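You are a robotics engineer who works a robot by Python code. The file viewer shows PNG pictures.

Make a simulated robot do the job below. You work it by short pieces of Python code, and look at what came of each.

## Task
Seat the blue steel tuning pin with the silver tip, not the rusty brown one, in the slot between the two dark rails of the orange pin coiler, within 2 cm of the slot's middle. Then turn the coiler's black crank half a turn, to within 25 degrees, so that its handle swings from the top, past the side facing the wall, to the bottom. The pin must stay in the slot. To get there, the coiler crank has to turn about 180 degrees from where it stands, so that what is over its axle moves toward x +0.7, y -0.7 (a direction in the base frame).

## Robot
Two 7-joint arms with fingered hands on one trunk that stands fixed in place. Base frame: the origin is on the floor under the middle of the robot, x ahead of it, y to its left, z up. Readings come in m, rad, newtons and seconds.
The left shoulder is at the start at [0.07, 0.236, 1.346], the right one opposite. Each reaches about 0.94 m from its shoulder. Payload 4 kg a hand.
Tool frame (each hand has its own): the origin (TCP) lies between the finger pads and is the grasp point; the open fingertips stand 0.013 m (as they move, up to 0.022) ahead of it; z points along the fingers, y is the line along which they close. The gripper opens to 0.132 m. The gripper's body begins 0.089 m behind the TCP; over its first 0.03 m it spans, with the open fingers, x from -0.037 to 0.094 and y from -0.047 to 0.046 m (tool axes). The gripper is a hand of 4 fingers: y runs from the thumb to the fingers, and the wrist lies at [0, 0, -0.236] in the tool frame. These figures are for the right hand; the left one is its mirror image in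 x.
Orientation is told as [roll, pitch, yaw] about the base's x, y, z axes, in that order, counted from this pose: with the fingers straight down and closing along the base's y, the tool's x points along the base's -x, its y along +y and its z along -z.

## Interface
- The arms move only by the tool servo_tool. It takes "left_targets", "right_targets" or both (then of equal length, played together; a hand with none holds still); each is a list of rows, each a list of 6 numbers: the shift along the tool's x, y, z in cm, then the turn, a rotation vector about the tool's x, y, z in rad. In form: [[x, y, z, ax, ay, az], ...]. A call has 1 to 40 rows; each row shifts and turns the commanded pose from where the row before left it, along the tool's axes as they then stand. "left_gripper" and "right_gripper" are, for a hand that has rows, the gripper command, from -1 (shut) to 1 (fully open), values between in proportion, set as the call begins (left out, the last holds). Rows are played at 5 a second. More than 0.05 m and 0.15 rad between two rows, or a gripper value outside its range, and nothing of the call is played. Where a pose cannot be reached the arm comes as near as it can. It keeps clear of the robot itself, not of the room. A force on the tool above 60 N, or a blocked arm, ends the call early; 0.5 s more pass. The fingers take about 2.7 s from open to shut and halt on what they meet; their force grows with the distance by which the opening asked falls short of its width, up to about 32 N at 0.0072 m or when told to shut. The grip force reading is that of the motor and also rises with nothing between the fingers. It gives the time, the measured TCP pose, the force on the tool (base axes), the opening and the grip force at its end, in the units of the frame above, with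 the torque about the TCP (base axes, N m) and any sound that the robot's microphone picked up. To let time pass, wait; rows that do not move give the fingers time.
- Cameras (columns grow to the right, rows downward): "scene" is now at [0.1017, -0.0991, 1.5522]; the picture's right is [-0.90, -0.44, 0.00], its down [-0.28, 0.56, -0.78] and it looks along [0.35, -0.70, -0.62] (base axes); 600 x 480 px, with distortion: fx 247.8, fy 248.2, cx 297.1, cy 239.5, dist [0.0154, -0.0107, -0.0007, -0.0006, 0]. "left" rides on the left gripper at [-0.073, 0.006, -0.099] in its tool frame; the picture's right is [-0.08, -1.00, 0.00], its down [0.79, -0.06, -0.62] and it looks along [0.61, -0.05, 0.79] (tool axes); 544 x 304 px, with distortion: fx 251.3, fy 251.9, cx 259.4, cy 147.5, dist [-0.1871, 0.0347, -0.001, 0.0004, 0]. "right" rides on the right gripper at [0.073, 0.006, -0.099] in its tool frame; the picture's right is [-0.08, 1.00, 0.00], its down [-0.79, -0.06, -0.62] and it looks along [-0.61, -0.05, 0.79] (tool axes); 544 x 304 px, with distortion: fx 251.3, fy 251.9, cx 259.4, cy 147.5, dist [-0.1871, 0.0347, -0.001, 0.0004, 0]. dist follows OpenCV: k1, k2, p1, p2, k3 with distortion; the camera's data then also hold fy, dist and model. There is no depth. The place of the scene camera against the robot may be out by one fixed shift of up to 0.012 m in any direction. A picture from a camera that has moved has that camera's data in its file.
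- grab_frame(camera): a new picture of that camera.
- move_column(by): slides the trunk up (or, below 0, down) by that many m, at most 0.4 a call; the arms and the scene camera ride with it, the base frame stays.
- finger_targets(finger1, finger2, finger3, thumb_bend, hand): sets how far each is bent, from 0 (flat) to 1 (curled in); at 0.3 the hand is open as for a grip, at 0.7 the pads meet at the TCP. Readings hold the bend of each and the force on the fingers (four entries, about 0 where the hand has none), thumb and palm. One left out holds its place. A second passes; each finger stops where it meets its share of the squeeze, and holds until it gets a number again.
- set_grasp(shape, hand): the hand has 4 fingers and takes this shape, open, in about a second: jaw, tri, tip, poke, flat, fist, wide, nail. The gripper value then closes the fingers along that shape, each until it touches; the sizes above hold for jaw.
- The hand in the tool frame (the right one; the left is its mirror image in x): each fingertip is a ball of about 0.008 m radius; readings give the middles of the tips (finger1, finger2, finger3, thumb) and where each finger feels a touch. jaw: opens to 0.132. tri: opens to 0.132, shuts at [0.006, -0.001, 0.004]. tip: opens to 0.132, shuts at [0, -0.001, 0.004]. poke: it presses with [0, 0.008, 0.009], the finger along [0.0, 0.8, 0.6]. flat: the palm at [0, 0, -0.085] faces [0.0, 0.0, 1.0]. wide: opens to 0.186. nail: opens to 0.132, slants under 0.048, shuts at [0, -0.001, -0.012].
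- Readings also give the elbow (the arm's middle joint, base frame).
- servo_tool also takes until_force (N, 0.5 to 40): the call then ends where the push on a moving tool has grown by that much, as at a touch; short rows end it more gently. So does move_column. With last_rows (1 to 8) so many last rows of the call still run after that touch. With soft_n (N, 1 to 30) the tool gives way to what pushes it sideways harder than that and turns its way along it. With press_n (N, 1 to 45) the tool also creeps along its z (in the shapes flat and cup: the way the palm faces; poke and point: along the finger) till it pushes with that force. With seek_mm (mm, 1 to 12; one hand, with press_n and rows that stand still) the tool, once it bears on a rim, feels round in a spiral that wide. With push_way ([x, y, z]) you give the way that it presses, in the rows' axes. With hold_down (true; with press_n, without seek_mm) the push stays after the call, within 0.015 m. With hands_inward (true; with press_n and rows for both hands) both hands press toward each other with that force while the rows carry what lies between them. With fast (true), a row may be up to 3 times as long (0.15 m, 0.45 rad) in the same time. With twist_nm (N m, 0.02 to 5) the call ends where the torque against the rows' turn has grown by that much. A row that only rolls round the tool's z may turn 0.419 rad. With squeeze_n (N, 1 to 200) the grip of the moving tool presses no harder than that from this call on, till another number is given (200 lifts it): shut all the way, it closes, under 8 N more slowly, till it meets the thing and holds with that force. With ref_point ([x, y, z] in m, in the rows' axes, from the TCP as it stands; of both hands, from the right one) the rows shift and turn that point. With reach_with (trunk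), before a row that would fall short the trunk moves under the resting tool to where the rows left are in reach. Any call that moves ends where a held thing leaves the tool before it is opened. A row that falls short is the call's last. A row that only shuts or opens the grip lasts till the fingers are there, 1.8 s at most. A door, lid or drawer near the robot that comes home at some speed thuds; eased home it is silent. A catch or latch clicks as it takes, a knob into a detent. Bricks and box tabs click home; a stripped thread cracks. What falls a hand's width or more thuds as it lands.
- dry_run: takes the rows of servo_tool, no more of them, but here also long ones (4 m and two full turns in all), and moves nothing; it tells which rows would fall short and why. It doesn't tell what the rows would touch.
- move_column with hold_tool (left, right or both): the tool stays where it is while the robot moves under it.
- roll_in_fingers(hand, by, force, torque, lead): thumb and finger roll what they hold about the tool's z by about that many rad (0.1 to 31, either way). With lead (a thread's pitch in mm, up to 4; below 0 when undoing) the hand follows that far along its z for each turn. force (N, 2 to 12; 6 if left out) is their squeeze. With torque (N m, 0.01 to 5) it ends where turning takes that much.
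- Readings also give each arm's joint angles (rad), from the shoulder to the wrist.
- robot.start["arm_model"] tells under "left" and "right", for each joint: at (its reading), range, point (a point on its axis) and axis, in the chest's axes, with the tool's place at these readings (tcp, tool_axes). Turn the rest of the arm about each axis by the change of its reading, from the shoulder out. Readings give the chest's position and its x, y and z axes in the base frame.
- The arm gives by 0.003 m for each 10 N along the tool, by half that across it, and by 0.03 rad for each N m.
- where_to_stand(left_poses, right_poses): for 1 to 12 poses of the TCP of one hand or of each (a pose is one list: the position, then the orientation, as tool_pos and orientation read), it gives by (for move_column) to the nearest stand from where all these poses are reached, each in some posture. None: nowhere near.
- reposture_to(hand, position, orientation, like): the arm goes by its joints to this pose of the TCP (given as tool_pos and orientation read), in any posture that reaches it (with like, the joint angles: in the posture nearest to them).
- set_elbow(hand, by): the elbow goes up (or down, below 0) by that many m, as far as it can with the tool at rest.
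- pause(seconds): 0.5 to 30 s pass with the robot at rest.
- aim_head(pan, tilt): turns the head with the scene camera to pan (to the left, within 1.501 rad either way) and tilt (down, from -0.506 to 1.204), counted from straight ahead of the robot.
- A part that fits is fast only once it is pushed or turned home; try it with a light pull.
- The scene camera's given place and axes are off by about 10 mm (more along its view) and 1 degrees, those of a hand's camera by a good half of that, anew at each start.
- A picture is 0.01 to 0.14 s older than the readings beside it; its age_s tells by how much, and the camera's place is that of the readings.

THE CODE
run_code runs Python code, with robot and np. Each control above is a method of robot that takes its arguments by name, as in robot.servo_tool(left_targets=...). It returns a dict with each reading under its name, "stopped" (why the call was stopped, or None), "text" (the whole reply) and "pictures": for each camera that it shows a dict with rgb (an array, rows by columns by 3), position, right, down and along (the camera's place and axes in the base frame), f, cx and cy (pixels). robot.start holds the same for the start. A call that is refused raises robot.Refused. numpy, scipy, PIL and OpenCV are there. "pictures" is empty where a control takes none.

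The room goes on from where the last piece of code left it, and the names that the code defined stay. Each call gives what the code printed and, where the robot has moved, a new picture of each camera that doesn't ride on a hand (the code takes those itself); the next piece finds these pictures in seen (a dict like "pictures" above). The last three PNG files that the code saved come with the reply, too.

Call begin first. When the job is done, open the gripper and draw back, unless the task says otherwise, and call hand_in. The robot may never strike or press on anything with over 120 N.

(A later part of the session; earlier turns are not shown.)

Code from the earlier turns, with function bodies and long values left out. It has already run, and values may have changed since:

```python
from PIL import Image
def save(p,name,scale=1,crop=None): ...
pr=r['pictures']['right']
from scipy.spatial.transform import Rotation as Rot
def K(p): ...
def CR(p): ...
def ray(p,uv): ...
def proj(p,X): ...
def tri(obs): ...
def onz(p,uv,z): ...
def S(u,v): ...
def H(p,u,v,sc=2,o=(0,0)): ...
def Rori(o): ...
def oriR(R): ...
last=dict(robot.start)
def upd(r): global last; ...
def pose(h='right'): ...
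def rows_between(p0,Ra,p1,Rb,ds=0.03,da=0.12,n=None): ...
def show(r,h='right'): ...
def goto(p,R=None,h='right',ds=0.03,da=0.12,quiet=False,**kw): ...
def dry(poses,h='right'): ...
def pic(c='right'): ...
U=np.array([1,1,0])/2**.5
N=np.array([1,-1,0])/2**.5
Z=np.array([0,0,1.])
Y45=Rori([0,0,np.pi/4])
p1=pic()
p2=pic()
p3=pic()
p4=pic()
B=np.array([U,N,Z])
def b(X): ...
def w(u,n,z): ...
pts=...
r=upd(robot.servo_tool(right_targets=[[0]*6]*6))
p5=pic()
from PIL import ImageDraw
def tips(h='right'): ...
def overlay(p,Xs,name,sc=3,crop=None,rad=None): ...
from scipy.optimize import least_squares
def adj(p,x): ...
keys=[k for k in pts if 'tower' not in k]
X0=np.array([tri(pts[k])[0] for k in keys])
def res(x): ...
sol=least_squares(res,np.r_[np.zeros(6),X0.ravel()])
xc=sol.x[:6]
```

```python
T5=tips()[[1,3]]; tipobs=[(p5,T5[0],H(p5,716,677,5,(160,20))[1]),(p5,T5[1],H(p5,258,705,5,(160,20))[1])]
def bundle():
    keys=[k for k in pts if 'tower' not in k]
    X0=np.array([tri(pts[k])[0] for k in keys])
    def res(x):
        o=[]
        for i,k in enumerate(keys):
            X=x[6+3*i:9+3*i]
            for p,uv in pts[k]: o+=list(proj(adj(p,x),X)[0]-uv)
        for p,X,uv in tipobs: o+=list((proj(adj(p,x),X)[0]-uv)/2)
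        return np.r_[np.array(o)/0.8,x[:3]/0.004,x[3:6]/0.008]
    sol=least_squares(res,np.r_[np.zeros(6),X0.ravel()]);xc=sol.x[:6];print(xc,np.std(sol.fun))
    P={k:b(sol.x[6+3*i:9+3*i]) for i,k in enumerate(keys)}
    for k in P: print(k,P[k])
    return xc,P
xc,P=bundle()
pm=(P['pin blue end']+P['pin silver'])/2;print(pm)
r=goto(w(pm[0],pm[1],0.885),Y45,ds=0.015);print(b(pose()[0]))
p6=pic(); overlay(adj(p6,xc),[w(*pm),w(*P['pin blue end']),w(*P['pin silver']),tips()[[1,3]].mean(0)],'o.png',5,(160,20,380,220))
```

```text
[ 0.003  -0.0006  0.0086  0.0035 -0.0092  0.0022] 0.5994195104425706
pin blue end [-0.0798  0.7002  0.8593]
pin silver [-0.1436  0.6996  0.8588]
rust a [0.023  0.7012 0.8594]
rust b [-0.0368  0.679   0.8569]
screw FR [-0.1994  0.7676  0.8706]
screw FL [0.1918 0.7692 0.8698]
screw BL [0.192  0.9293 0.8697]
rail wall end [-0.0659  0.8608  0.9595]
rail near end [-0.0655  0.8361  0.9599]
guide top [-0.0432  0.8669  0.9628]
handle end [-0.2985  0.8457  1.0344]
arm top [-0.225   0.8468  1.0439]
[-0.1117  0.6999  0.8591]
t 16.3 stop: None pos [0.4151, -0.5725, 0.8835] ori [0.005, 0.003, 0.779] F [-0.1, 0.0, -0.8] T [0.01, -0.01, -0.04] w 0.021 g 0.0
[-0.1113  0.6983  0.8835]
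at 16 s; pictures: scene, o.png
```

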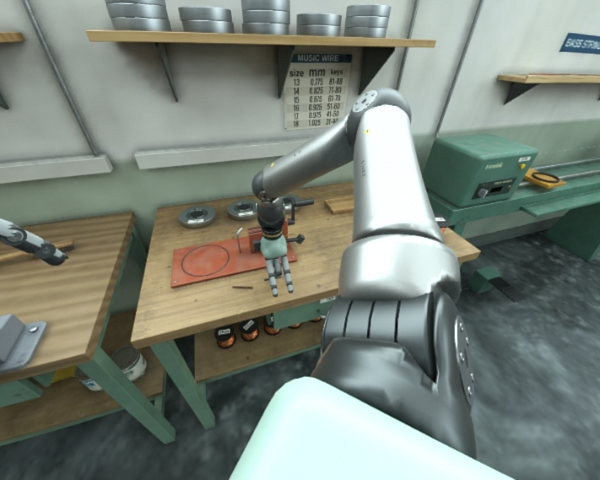

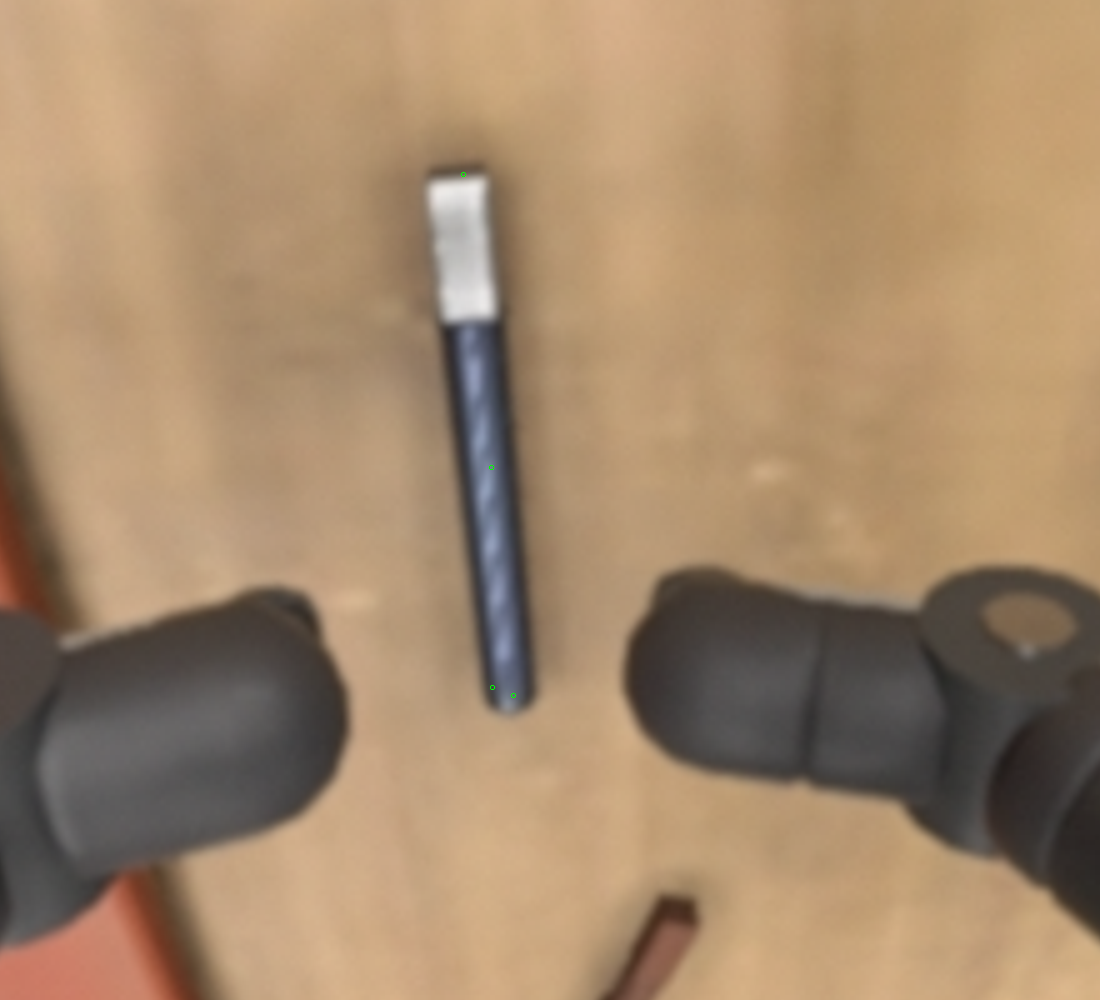

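```python
r=goto(w(pm[0],0.7000,0.868),Y45,ds=0.008,until_force=3);print(b(pose()[0]))
r=goto(w(pm[0],0.7000,0.846),Y45,ds=0.002,until_force=2.5);print(b(pose()[0]));print(r['text'])
p7=pic(); overlay(adj(p7,xc),[w(*pm),w(*P['pin blue end']),w(*P['pin silver']),tips()[[1,3]].mean(0)],'o.png',5,(160,20,380,220))
```

```text
t 17.4 stop: None pos [0.4166, -0.5762, 0.8695] ori [-0.001, -0.002, 0.786] F [0.0, 0.3, -0.5] T [0.02, -0.02, -0.04] w 0.021 g 0.1
[-0.1129  0.702   0.8695]
t 20.5 stop: stopped in row 12 (right hand): the force on the tool changed by as much as was asked; the commanded pose now lies on the row's line, as far along as the tool got pos [0.4158, -0.5743, 0.8464] ori [0.001, -0.002, 0.786] F [-0.8, -0.8, -1.1] T [0.01, 0.01, -0.02] w 0.021 g 0.1
[-0.1121  0.7001  0.8464]
t: 20.5
left_tool_pos: [0.4765, -0.0913, 1.2495]
left_orientation: [0.001, 0.002, 0.0]
left_wrist_force: [-0.2, 0.7, 0.5]
left_wrist_torque: [0.02, -0.01, 0.0]
left_width: 0.132
left_grasp_force: 0.1
left_shape: jaw
left_bend: [0.3, 0.3, 0.3, 0.3]
left_finger forces: [0.1, 0.0, 0.0, 0.0, 0.0, 0.1]
left_fingertips: [[-0.023, 0.0734, 0.0056], [-0.0004, 0.0743, 0.005], [0.023, 0.0738, 0.005], [0.0003, -0.0759, 0.0026]]
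left_joint angles: [2.628, -0.195, -2.133, 1.297, -1.119, 1.201, -1.677]
left_elbow: [0.2504, 0.1447, 1.5296]
right_tool_pos: [0.4158, -0.5743, 0.8464]
right_orientation: [0.001, -0.002, 0.786]
right_wrist_force: [-0.8, -0.8, -1.1]
right_wrist_torque: [0.01, 0.01, -0.02]
right_width: 0.021
right_grasp_force: 0.1
right_shape: nail
right_bend: [0.0, 0.69, 0.0, 0.53]
right_finger forces: [0.1, 0.0, 0.0, 0.1, 0.0, 0.1]
right_fingertips: [[0.0229, 0.1032, -0.0115], [0.0001, 0.0176, -0.0113], [-0.0223, 0.1024, -0.0117], [-0.0005, -0.0201, -0.012]]
right_joint angles: [-0.674, 2.023, -0.03, 1.682, -0.785, 0.265, -0.408]
right_elbow: [0.1901, -0.5494, 1.3457]
right joints allow a turn about the tool's z of: [3.491, -2.967]
trunk travel left (down, up): [-0.725, 0.215]
chest position: [0.0035, -0.0035, 1.2461]
chest axes: [[1.0, 0.0, -0.0029], [0.0, 1.0, 0.0025], [0.0029, -0.0025, 1.0]]
head pan, tilt: [-1.11, 0.667]
stopped in row 12 (right hand): the force on the tool changed by as much as was asked; the commanded pose now lies on the row's line, as far along as the tool got
at 20 s; pictures: scene, o.png
```

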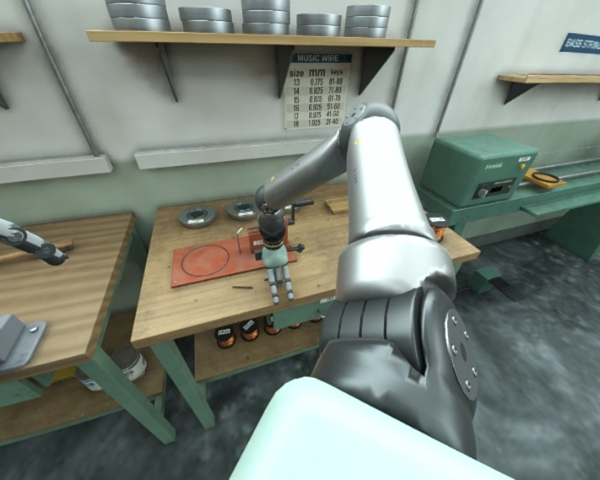

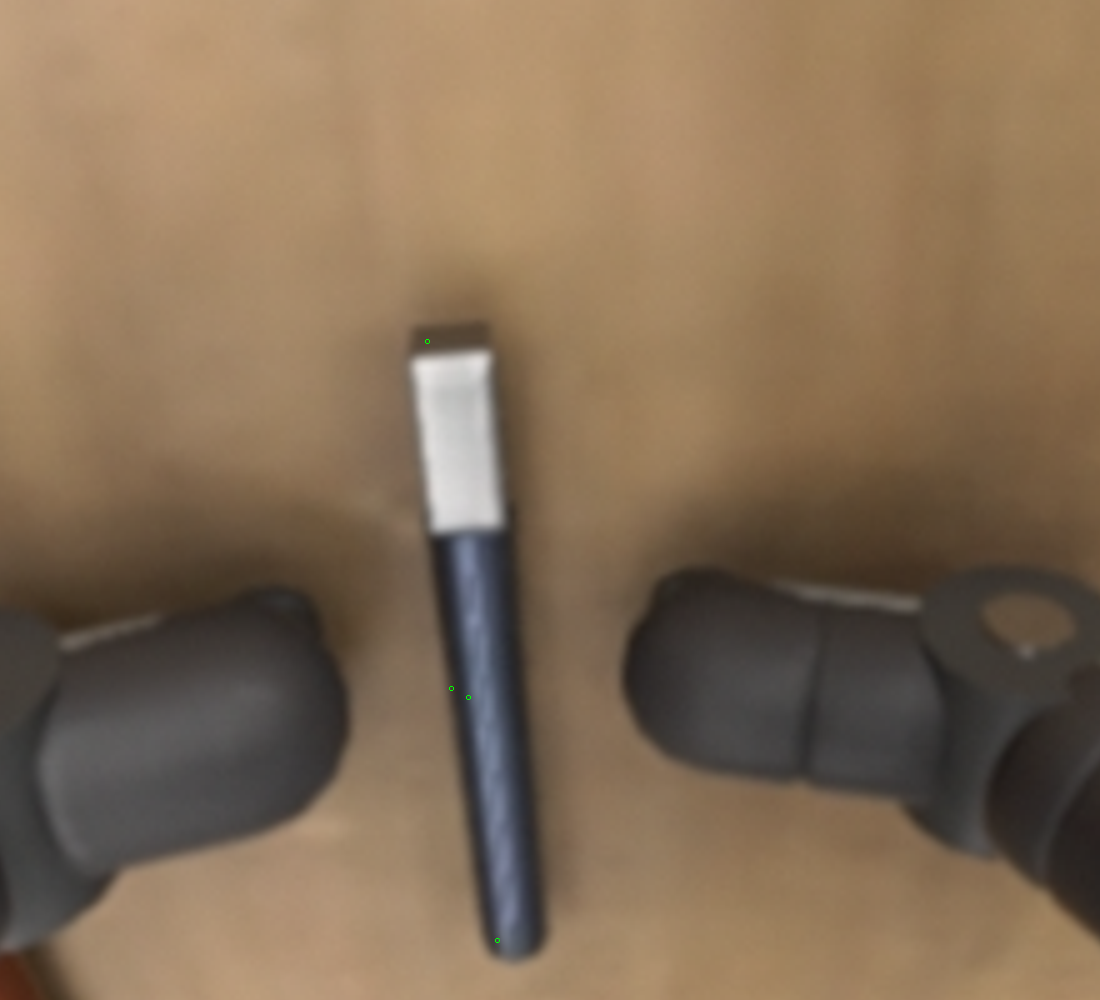

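```python
r=upd(robot.servo_tool(right_targets=[[0]*6]*6,press_n=3)); show(r); print(b(pose()[0]),r['right_finger forces'],r['right_fingertips'])
p8=pic(); save(p8,'o.png',5,(160,20,380,220))
```

```text
t 21.8 stop: None pos [0.4162, -0.5737, 0.8463] ori [-0.003, -0.002, 0.786] F [0.6, -0.6, 2.7] T [-0.02, 0.0, 0.0] w 0.0218 g 0.1
[-0.1114  0.7     0.8463] [0.0, 0.9, 0.1, 0.0, 1.8, 0.1] [[0.0229, 0.1032, -0.0115], [0.0001, 0.0176, -0.0113], [-0.0223, 0.1024, -0.0117], [-0.0002, -0.02, -0.0137]]
at 22 s; pictures: scene, o.png
```

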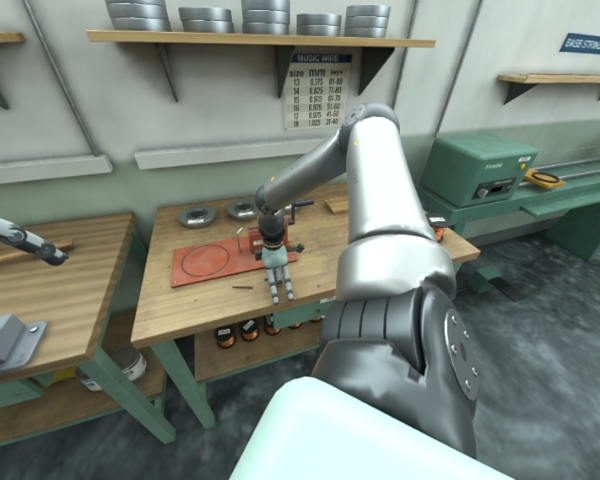

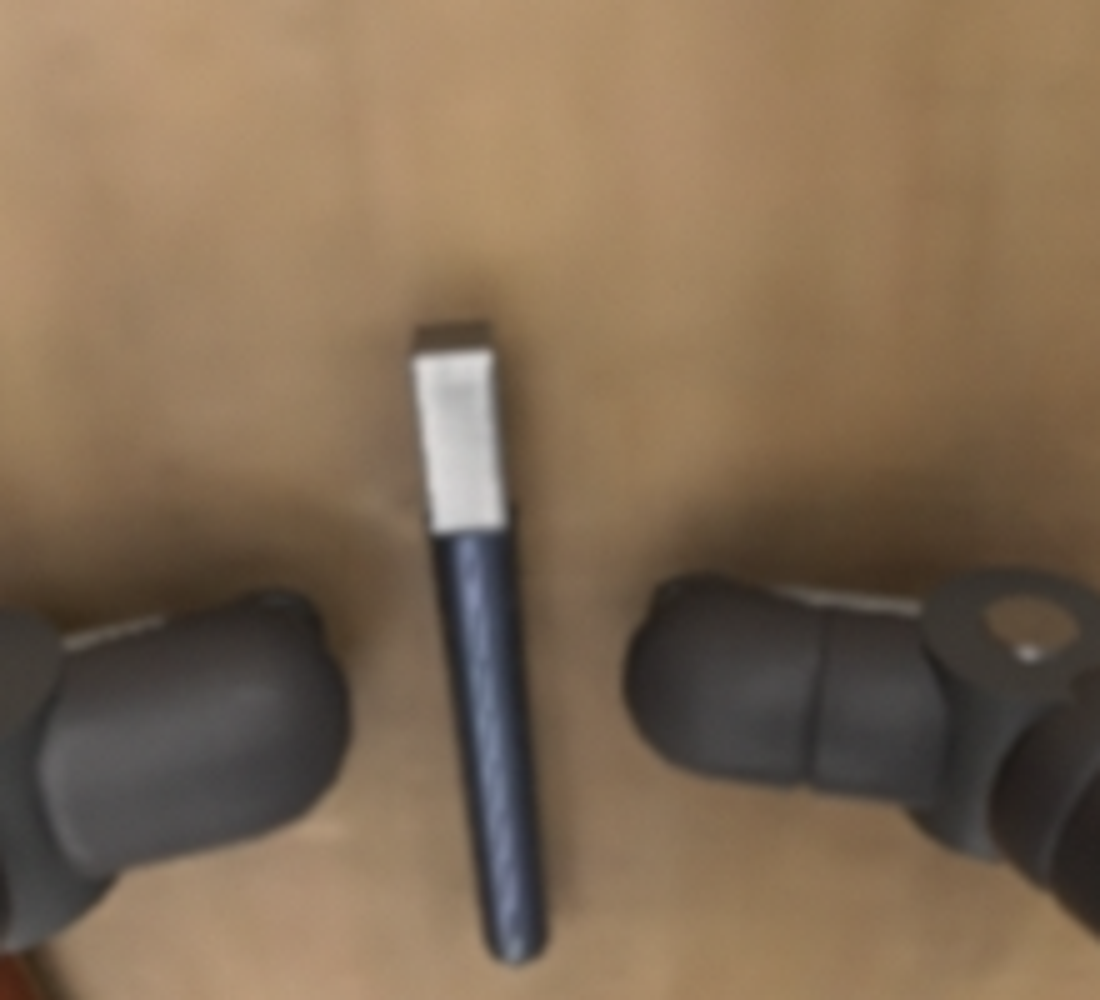

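```python
r=upd(robot.servo_tool(right_targets=[[0]*6]*8,press_n=3,squeeze_n=5,right_gripper=-1)); show(r); print(b(pose()[0]),r['right_finger forces'],r['right_fingertips'])
p8=pic(); save(p8,'o.png',5,(160,20,380,220))
r=upd(robot.servo_tool(right_targets=[[0,0,-0.8,0,0,0]]*3)); show(r); print(b(pose()[0]),r['right_finger forces'],r['right_fingertips'])
p9=pic(); save(p9,'o2.png',5,(160,20,380,220))
```

```text
t 23.7 stop: None pos [0.4138, -0.5739, 0.8484] ori [0.008, -0.001, 0.786] F [-1.5, 2.1, 5.3] T [0.31, 0.38, -0.03] w 0.0027 g 4.7
[-0.1132  0.6984  0.8484] [2.4, 3.5, 2.3, 0.0, 3.4, 0.0] [[0.0232, 0.098, -0.0082], [0.0, 0.0078, -0.0105], [-0.0227, 0.0974, -0.008], [0.0003, -0.0121, -0.0128]]
t 24.8 stop: None pos [0.4155, -0.5742, 0.8697] ori [-0.001, -0.004, 0.784] F [0.5, 0.5, 0.1] T [0.01, -0.01, 0.02] w 0.0028 g 4.6
[-0.1122  0.6998  0.8697] [0.0, 3.8, 0.0, 0.1, 3.8, 0.0] [[0.023, 0.0889, -0.0006], [0.0, 0.0078, -0.0105], [-0.0224, 0.0894, -0.0005], [0.0003, -0.0121, -0.0128]]
at 25 s; pictures: scene, o.png, o2.png
```

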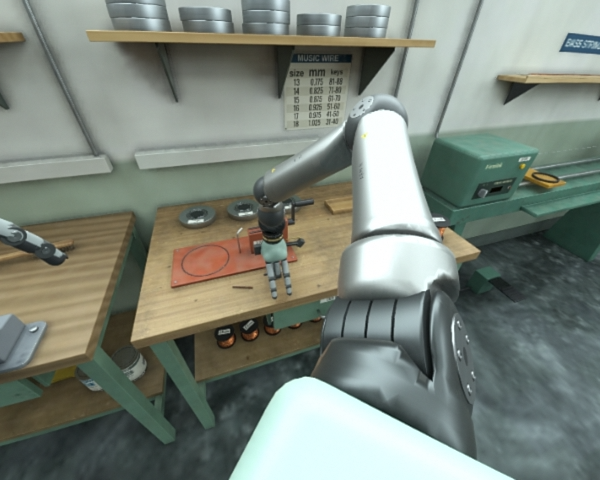

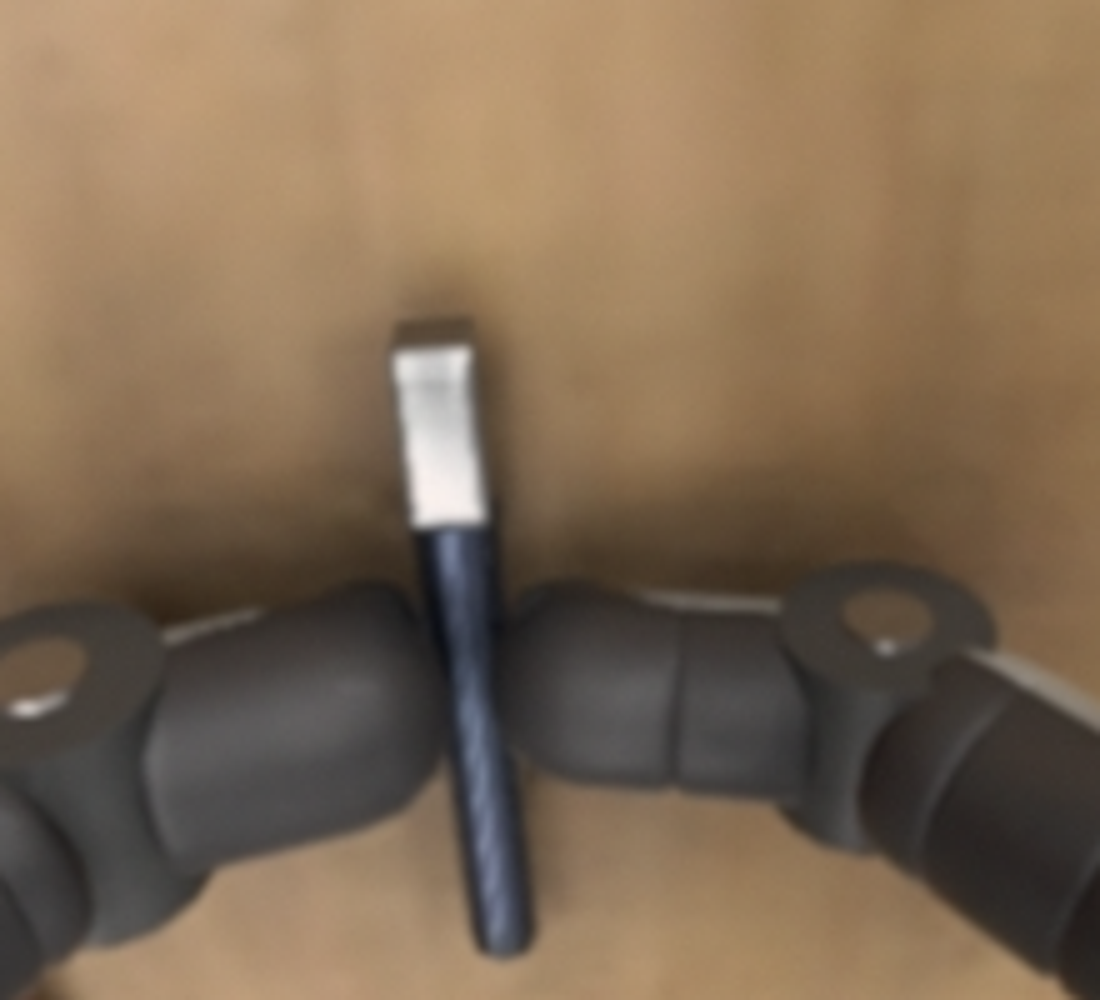

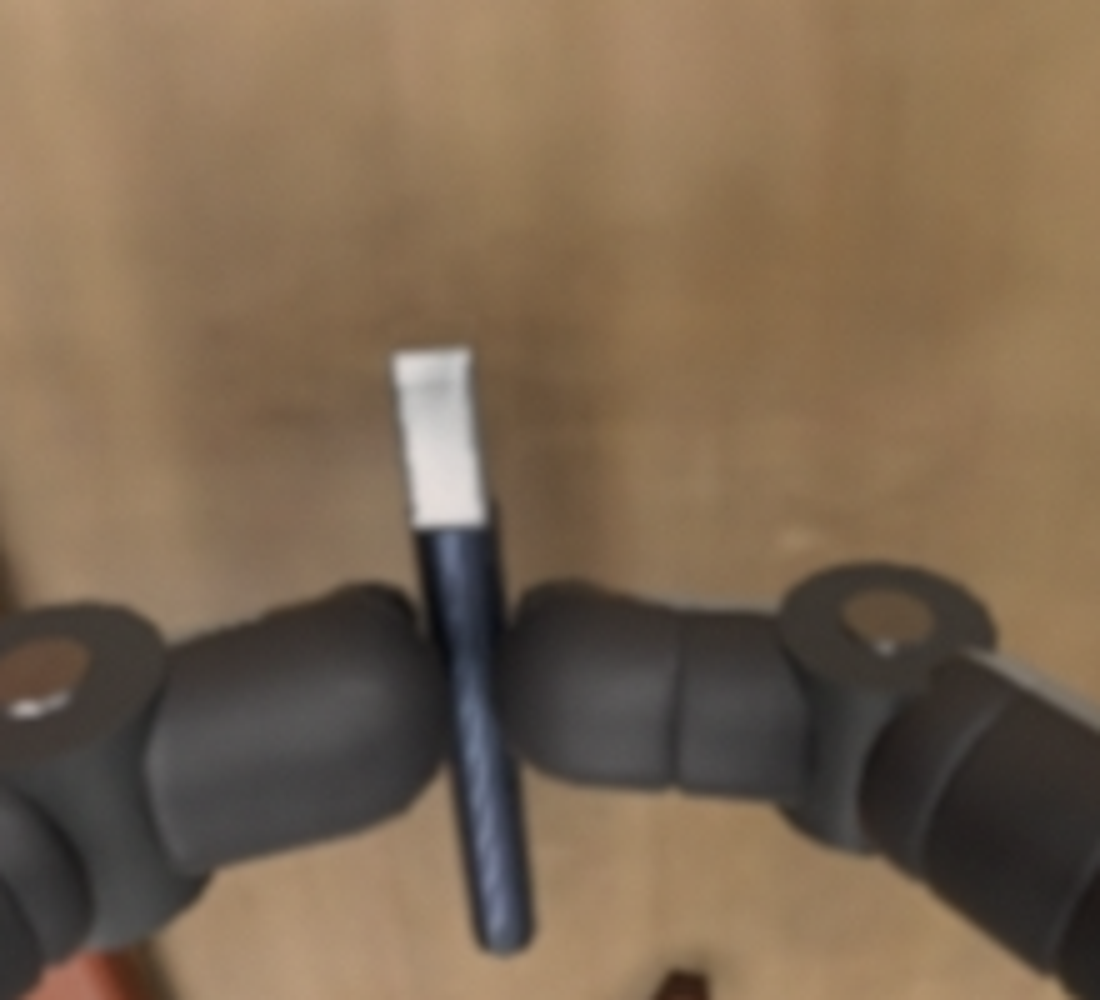

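```python
r=goto(w(-0.112,0.70,0.92),Y45,ds=0.01)
r=goto(w(-0.108,0.70,1.03),Y45,ds=0.02)
r=goto(w(-0.108,0.847,1.03),Y45,ds=0.02)
r=goto(w(-0.108,0.847,0.995),Y45,ds=0.01,until_force=4);print(b(pose()[0]),r['right_joint angles'])
p10=pic(); overlay(adj(p10,xc),[w(*P['rail wall end']),w(*P['rail near end'])],'o.png',5,(160,20,380,220))
save(pic('scene'),'s.png',6,(200,140,360,290))
```

```text
t 26.4 stop: None pos [0.414, -0.5735, 0.9211] ori [0.0, 0.006, 0.788] F [0.1, 0.1, 0.1] T [0.01, 0.01, 0.0] w 0.0028 g 4.6
t 28.1 stop: None pos [0.4203, -0.5717, 1.0297] ori [-0.004, -0.003, 0.786] F [0.2, -0.4, -0.3] T [-0.02, 0.01, -0.01] w 0.0028 g 4.8
t 30.2 stop: None pos [0.5229, -0.6757, 1.0299] ori [-0.002, -0.003, 0.786] F [0.0, -0.1, 0.1] T [0.01, 0.0, 0.01] w 0.0024 g 5.5
t 32.3 stop: None pos [0.5208, -0.6739, 0.9958] ori [0.001, 0.005, 0.785] F [-0.7, 0.0, 0.3] T [-0.01, -0.04, 0.0] w 0.0024 g 4.7
[-0.1083  0.8448  0.9958] [-0.86, 2.334, -0.003, 1.031, -0.845, 0.885, -0.606]
at 32 s; pictures: scene, o.png, s.png
```

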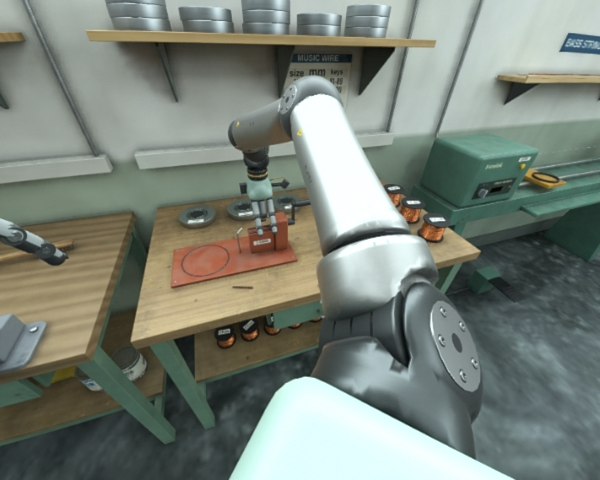

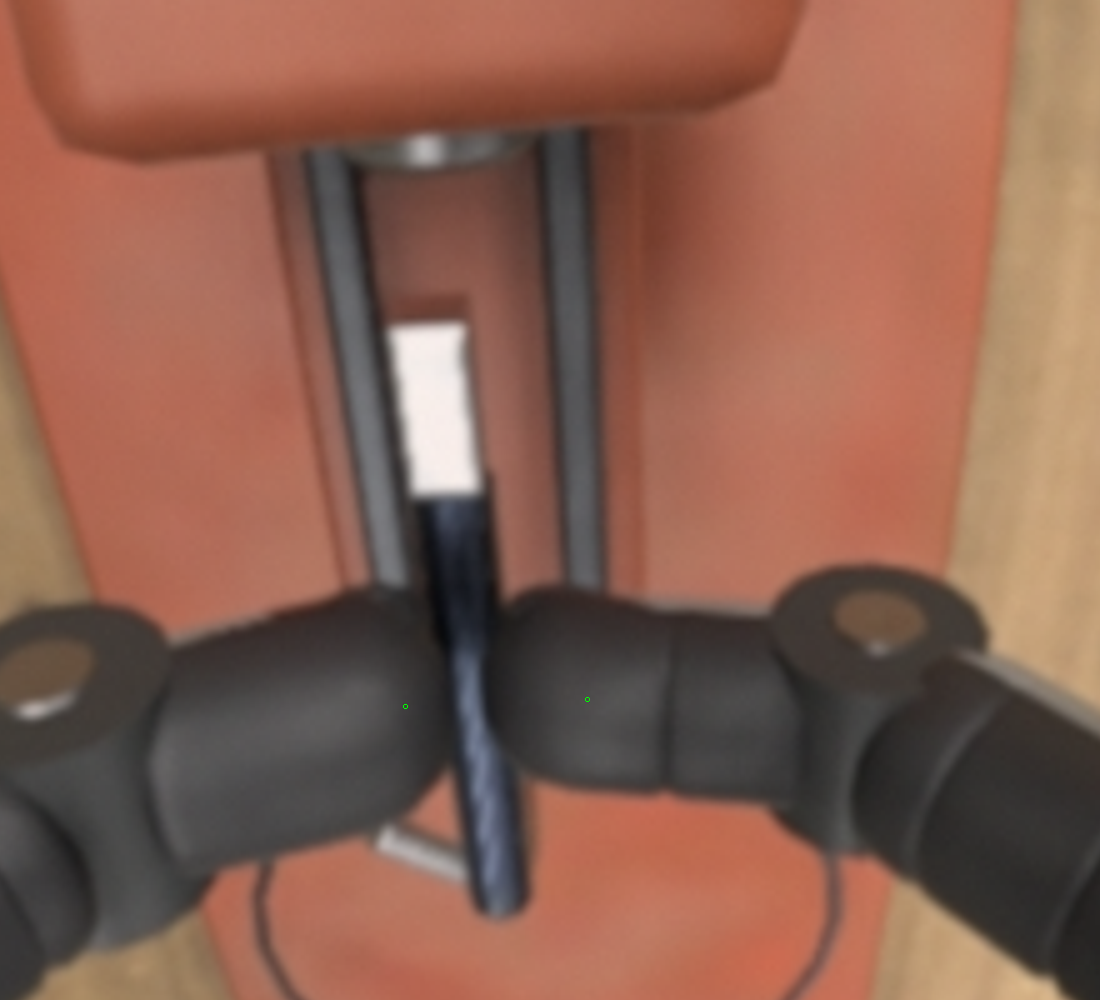

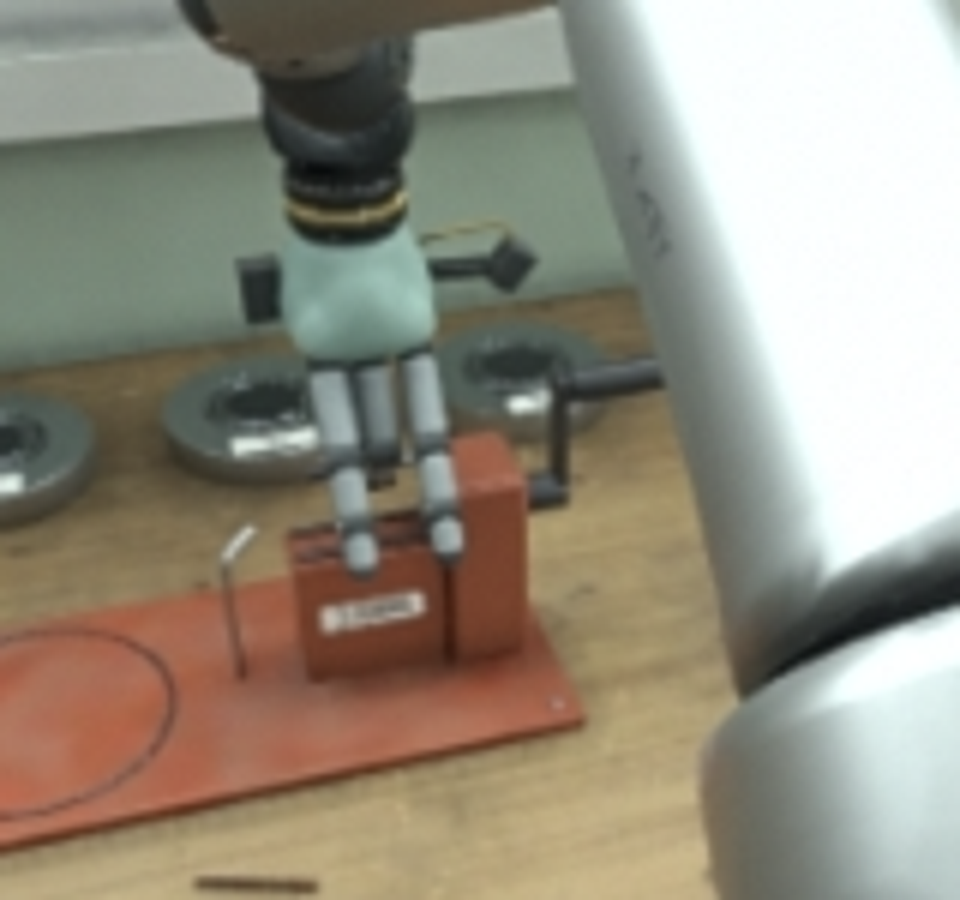

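```python
a=adj(p10,xc)
for uv in [(335,160),(388,575),(566,140),(585,575)]: print(b(onz(a,H(a,*uv,5,(160,20))[1],0.959)))
for z in (0.965,0.975): print('chuck',b(onz(a,H(a,430,168,5,(160,20))[1],z)))
for uv in [(427,315),(500,905)]: print('pin',b(onz(a,H(a,*uv,5,(160,20))[1],1.000)))
r=goto(w(-0.107,0.8465,0.968),Y45,ds=0.007,until_force=3);print(b(pose()[0]))
p11=pic(); save(p11,'o.png',5,(160,20,380,220))
```

```text
[-0.1394  0.8589  0.959 ]
[-0.0873  0.8603  0.959 ]
[-0.1394  0.835   0.959 ]
[-0.0852  0.8356  0.959 ]
chuck [-0.1394  0.8487  0.965 ]
chuck [-0.1423  0.8478  0.975 ]
pin [-0.1384  0.8472  1.    ]
pin [-0.0715  0.8473  1.    ]
t 33.8 stop: None pos [0.5235, -0.6734, 0.9675] ori [0.004, -0.001, 0.786] F [-0.2, -0.1, 0.7] T [-0.02, -0.02, -0.01] w 0.0024 g 5.0
[-0.106   0.8463  0.9675]
at 34 s; pictures: scene, o.png
```

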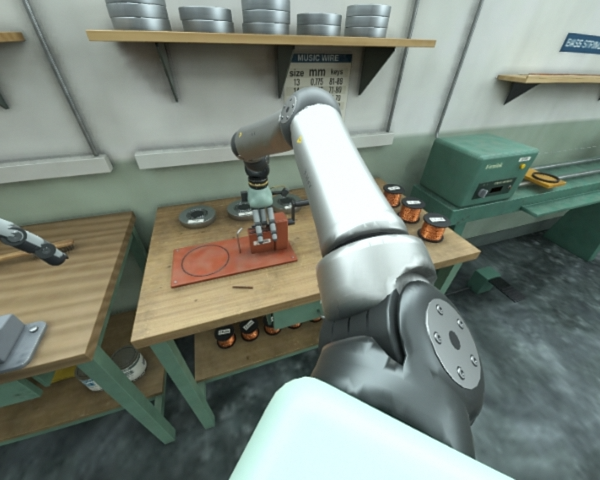

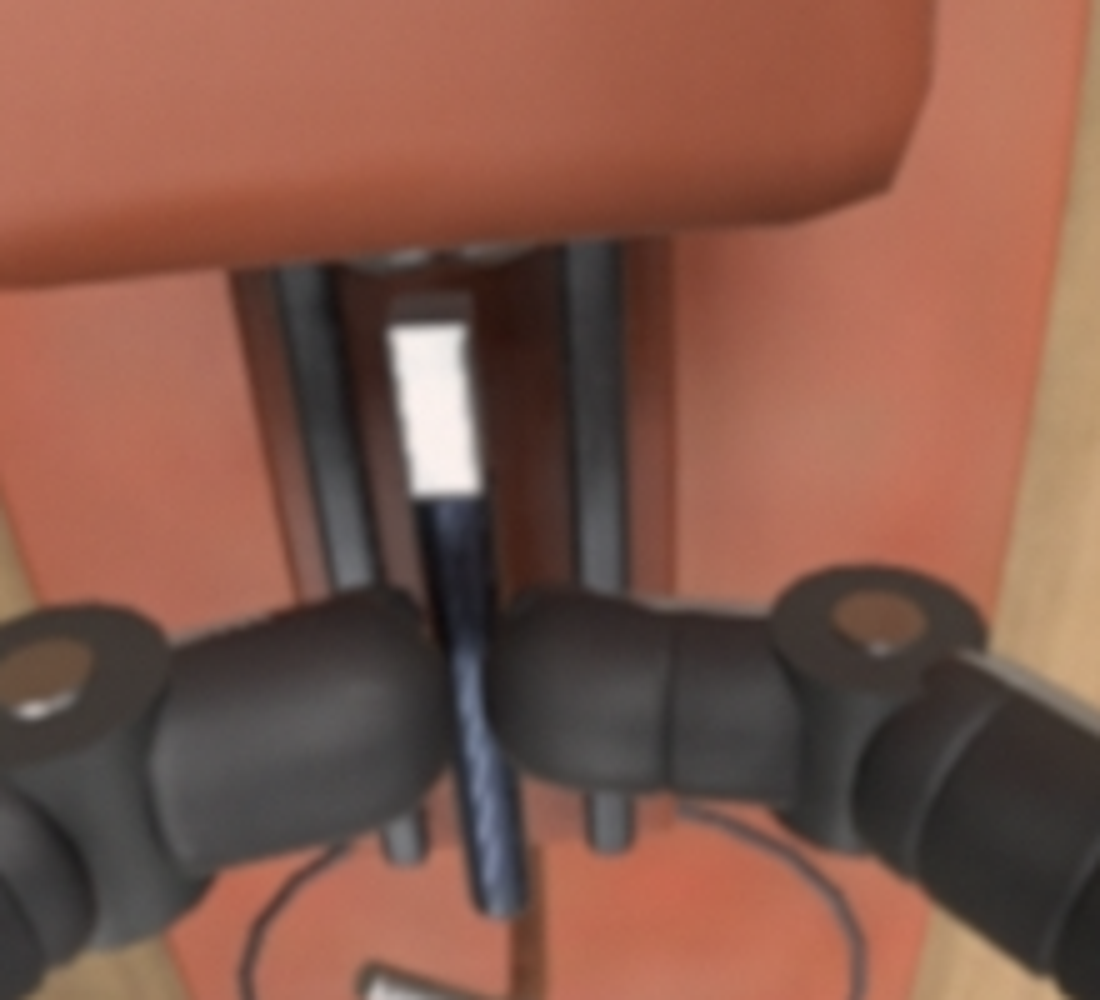

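```python
r=goto(w(-0.1065,0.8458,0.944),Y45,ds=0.0015,until_force=2.2);print(b(pose()[0]),r['right_finger forces'])
p12=pic(); save(p12,'o.png',5,(160,20,380,220))
```

```text
t 36.9 stop: stopped in row 13 (right hand): the force on the tool changed by as much as was asked; the commanded pose now lies on the row's line, as far along as the tool got pos [0.5228, -0.6764, 0.9525] ori [0.004, -0.001, 0.786] F [-0.2, -0.1, 1.5] T [0.02, 0.0, -0.05] w 0.0027 g 4.5
[-0.1086  0.848   0.9525] [0.0, 4.1, 0.0, 0.0, 4.7, 0.0]
at 37 s; pictures: scene, o.png
```

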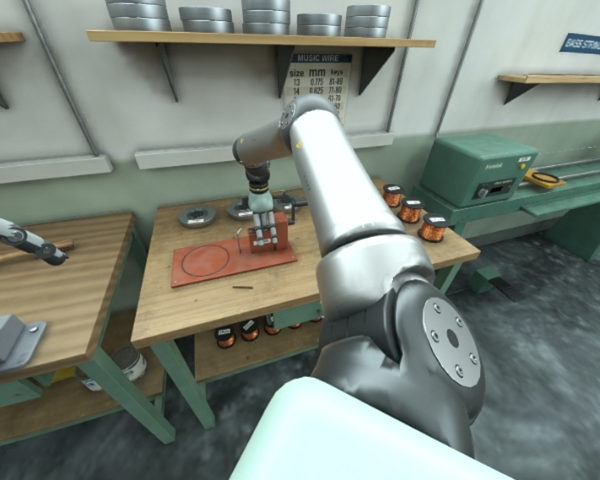

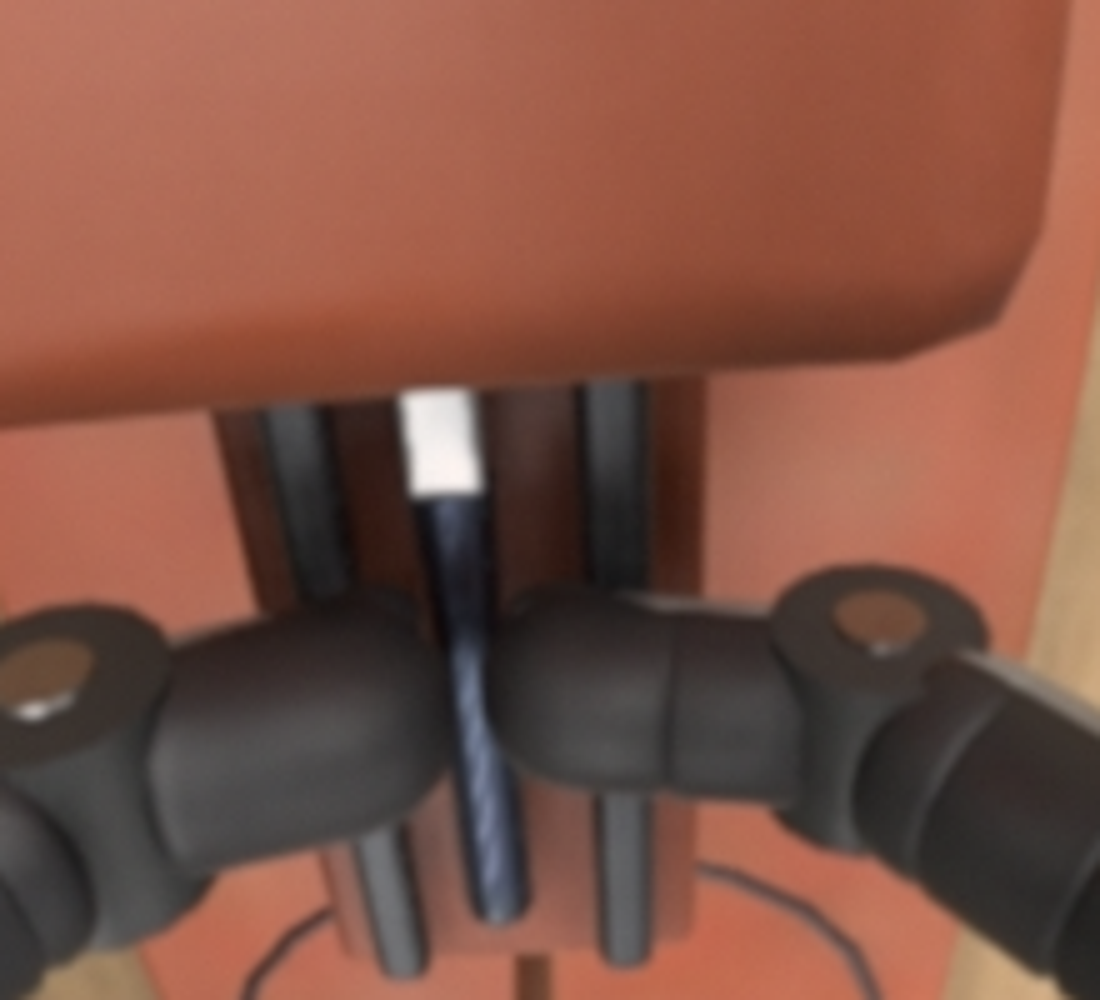

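```python
r=upd(robot.servo_tool(right_targets=[[0]*6]*5,right_gripper=-0.78)); show(r); print(b(pose()[0]),r['right_finger forces'],r['right_fingertips'])
print([l for l in r['text'].split('\n') if 'sound' in l or 'hear' in l])
p13=pic(); save(p13,'o.png',5,(160,20,380,220))
```

```text
t 38.9 stop: None pos [0.5226, -0.6765, 0.9527] ori [0.004, -0.001, 0.786] F [0.2, 0.3, 2.1] T [0.01, 0.03, -0.01] w 0.013 g 0.1
[-0.1088  0.8479  0.9527] [0.0, 1.2, 0.1, 0.0, 0.5, 0.0] [[0.0228, 0.0878, -0.0012], [0.0006, 0.0129, -0.0112], [-0.0226, 0.0881, -0.0004], [-0.0002, -0.0152, -0.0134]]
[]
at 39 s; pictures: scene, o.png
```

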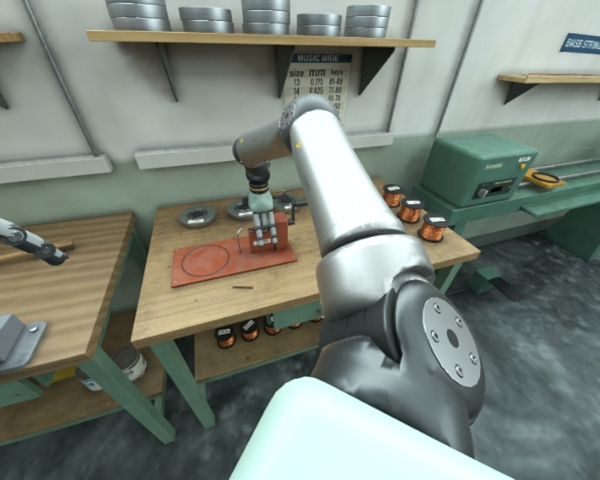

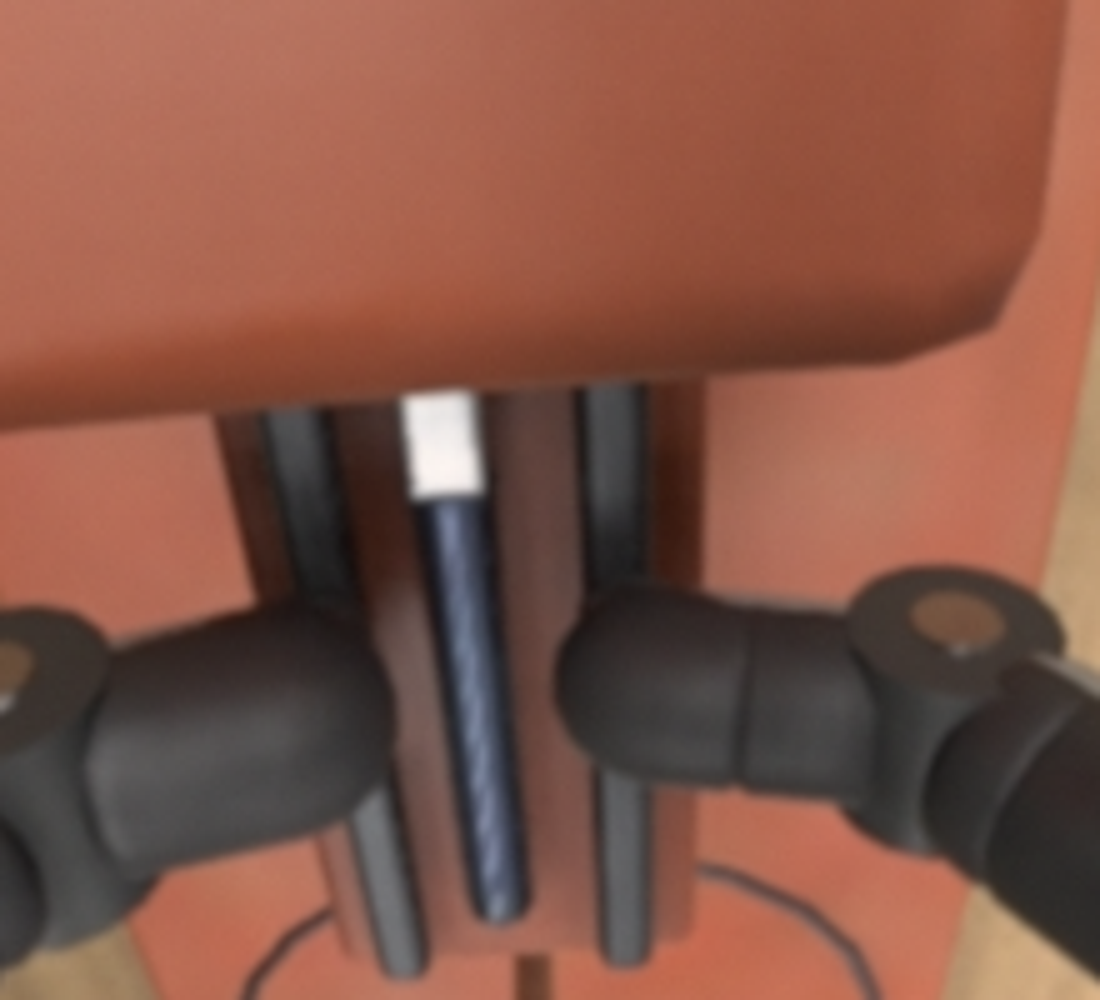

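```python
r=goto(w(-0.108,0.848,0.985),Y45,ds=0.006)
r=goto(w(-0.09,0.848,1.06),Y45,ds=0.015)
p14=pic(); save(p14,'o.png',2)
r=goto(w(-0.12,0.77,1.10),Y45,ds=0.02)
r=goto(w(-0.28,0.76,1.10),Y45,ds=0.03)
p15=pic(); save(p15,'o2.png',2)
r=goto(w(-0.36,0.72,1.02),Y45,ds=0.03)
p16=pic(); save(p16,'o3.png',2);print(r['right_joint angles'])
```

```text
t 40.6 stop: None pos [0.5228, -0.6739, 0.9823] ori [0.004, -0.001, 0.786] F [-1.0, 0.9, -0.3] T [0.03, 0.03, 0.02] w 0.0143 g 0.0
t 42.3 stop: None pos [0.5369, -0.6636, 1.0607] ori [-0.004, 0.001, 0.785] F [-0.6, -0.7, 0.4] T [0.01, 0.07, 0.03] w 0.0143 g 0.1
t 43.9 stop: None pos [0.4594, -0.6291, 1.0992] ori [-0.004, 0.003, 0.785] F [0.2, 0.1, 0.5] T [-0.01, 0.02, -0.01] w 0.0143 g 0.1
t 45.6 stop: None pos [0.3402, -0.736, 1.0986] ori [0.006, -0.009, 0.788] F [0.3, -0.4, -1.2] T [-0.01, -0.01, -0.01] w 0.0143 g 0.1
t 46.9 stop: None pos [0.2542, -0.7627, 1.0203] ori [-0.006, 0.004, 0.787] F [0.6, 0.6, 0.4] T [0.0, -0.03, -0.02] w 0.0143 g 0.1
[0.136, 2.176, -0.846, 1.431, -0.967, 0.672, -1.016]
at 47 s; pictures: scene, o.png, o2.png, o3.png
```

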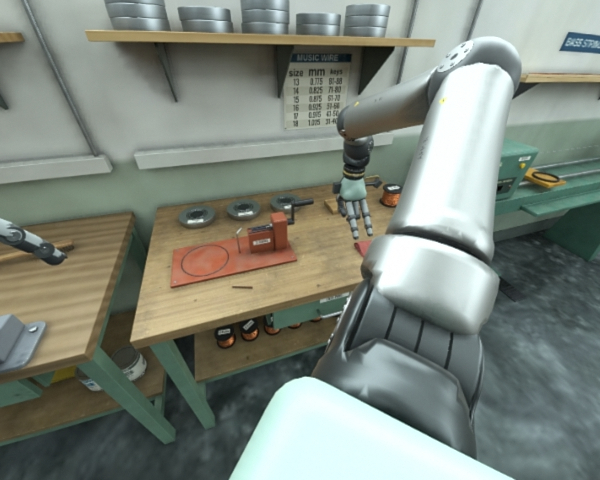

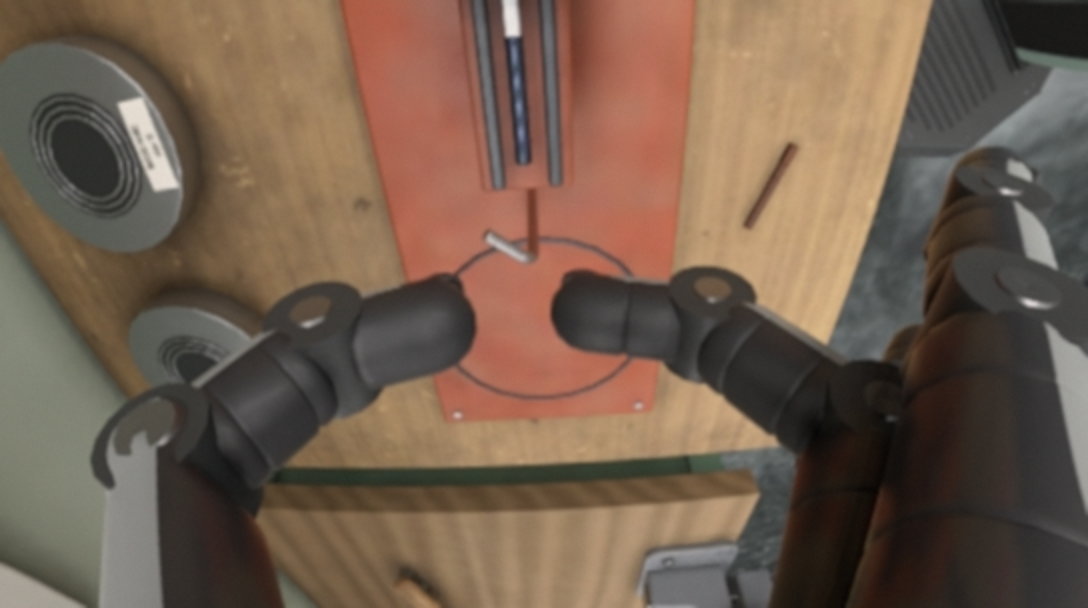

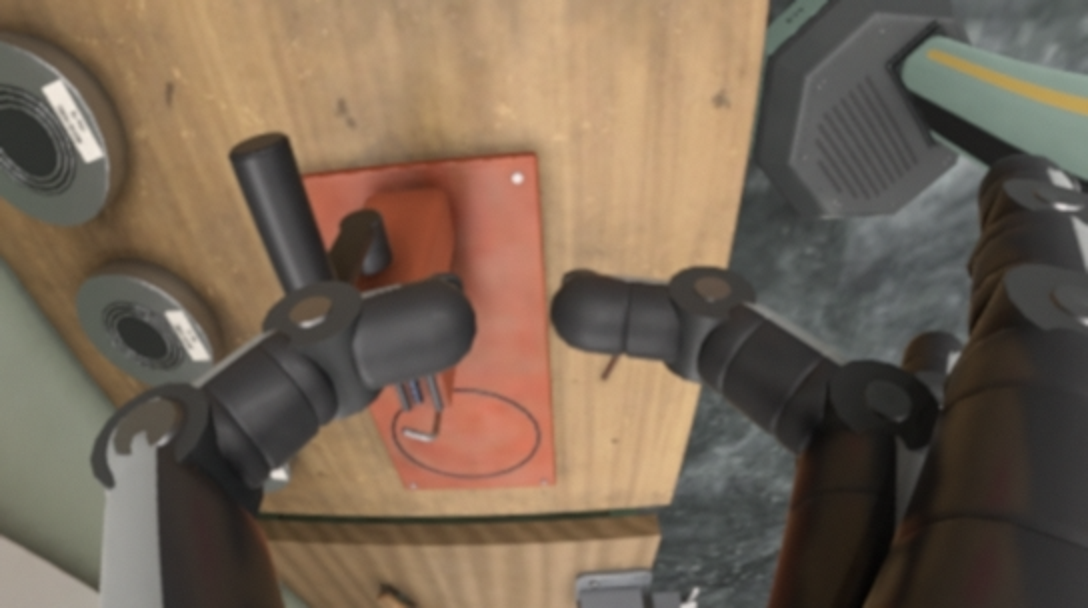

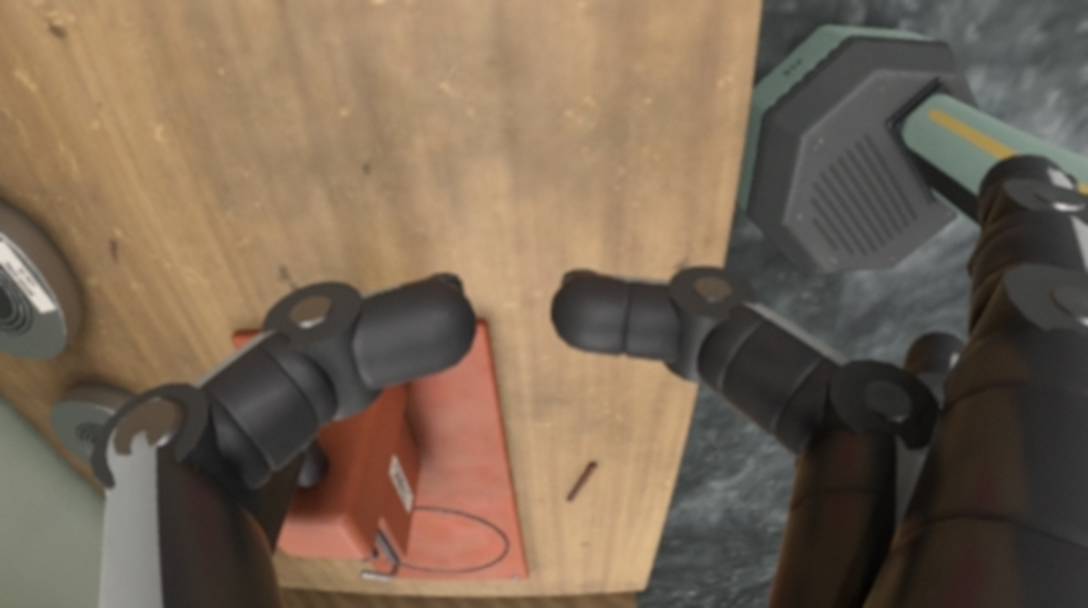

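```python
r=upd(robot.set_grasp(shape='jaw',hand='right'))
def rotv(ax,deg): return Rot.from_rotvec(np.array(ax)*np.radians(deg)).as_matrix()
Rs=rotv(U,-35)@Rori([0,0,-np.pi/4]); print(B@Rs)
print(dry([(w(-0.33,0.70,1.06),Y45),(w(-0.24,0.74,1.02),Rs)]))
```

```text
[[ 0.      1.     -0.    ]
 [-0.8192  0.      0.5736]
 [-0.5736  0.     -0.8192]]
every row is in reach
right fingertips at the last pose, as now bent (base frame): [[0.394, -0.631, 1.002], [0.405, -0.647, 1.015], [0.419, -0.66, 1.027], [0.303, -0.748, 1.015]]
at 48 s; pictures: scene
```

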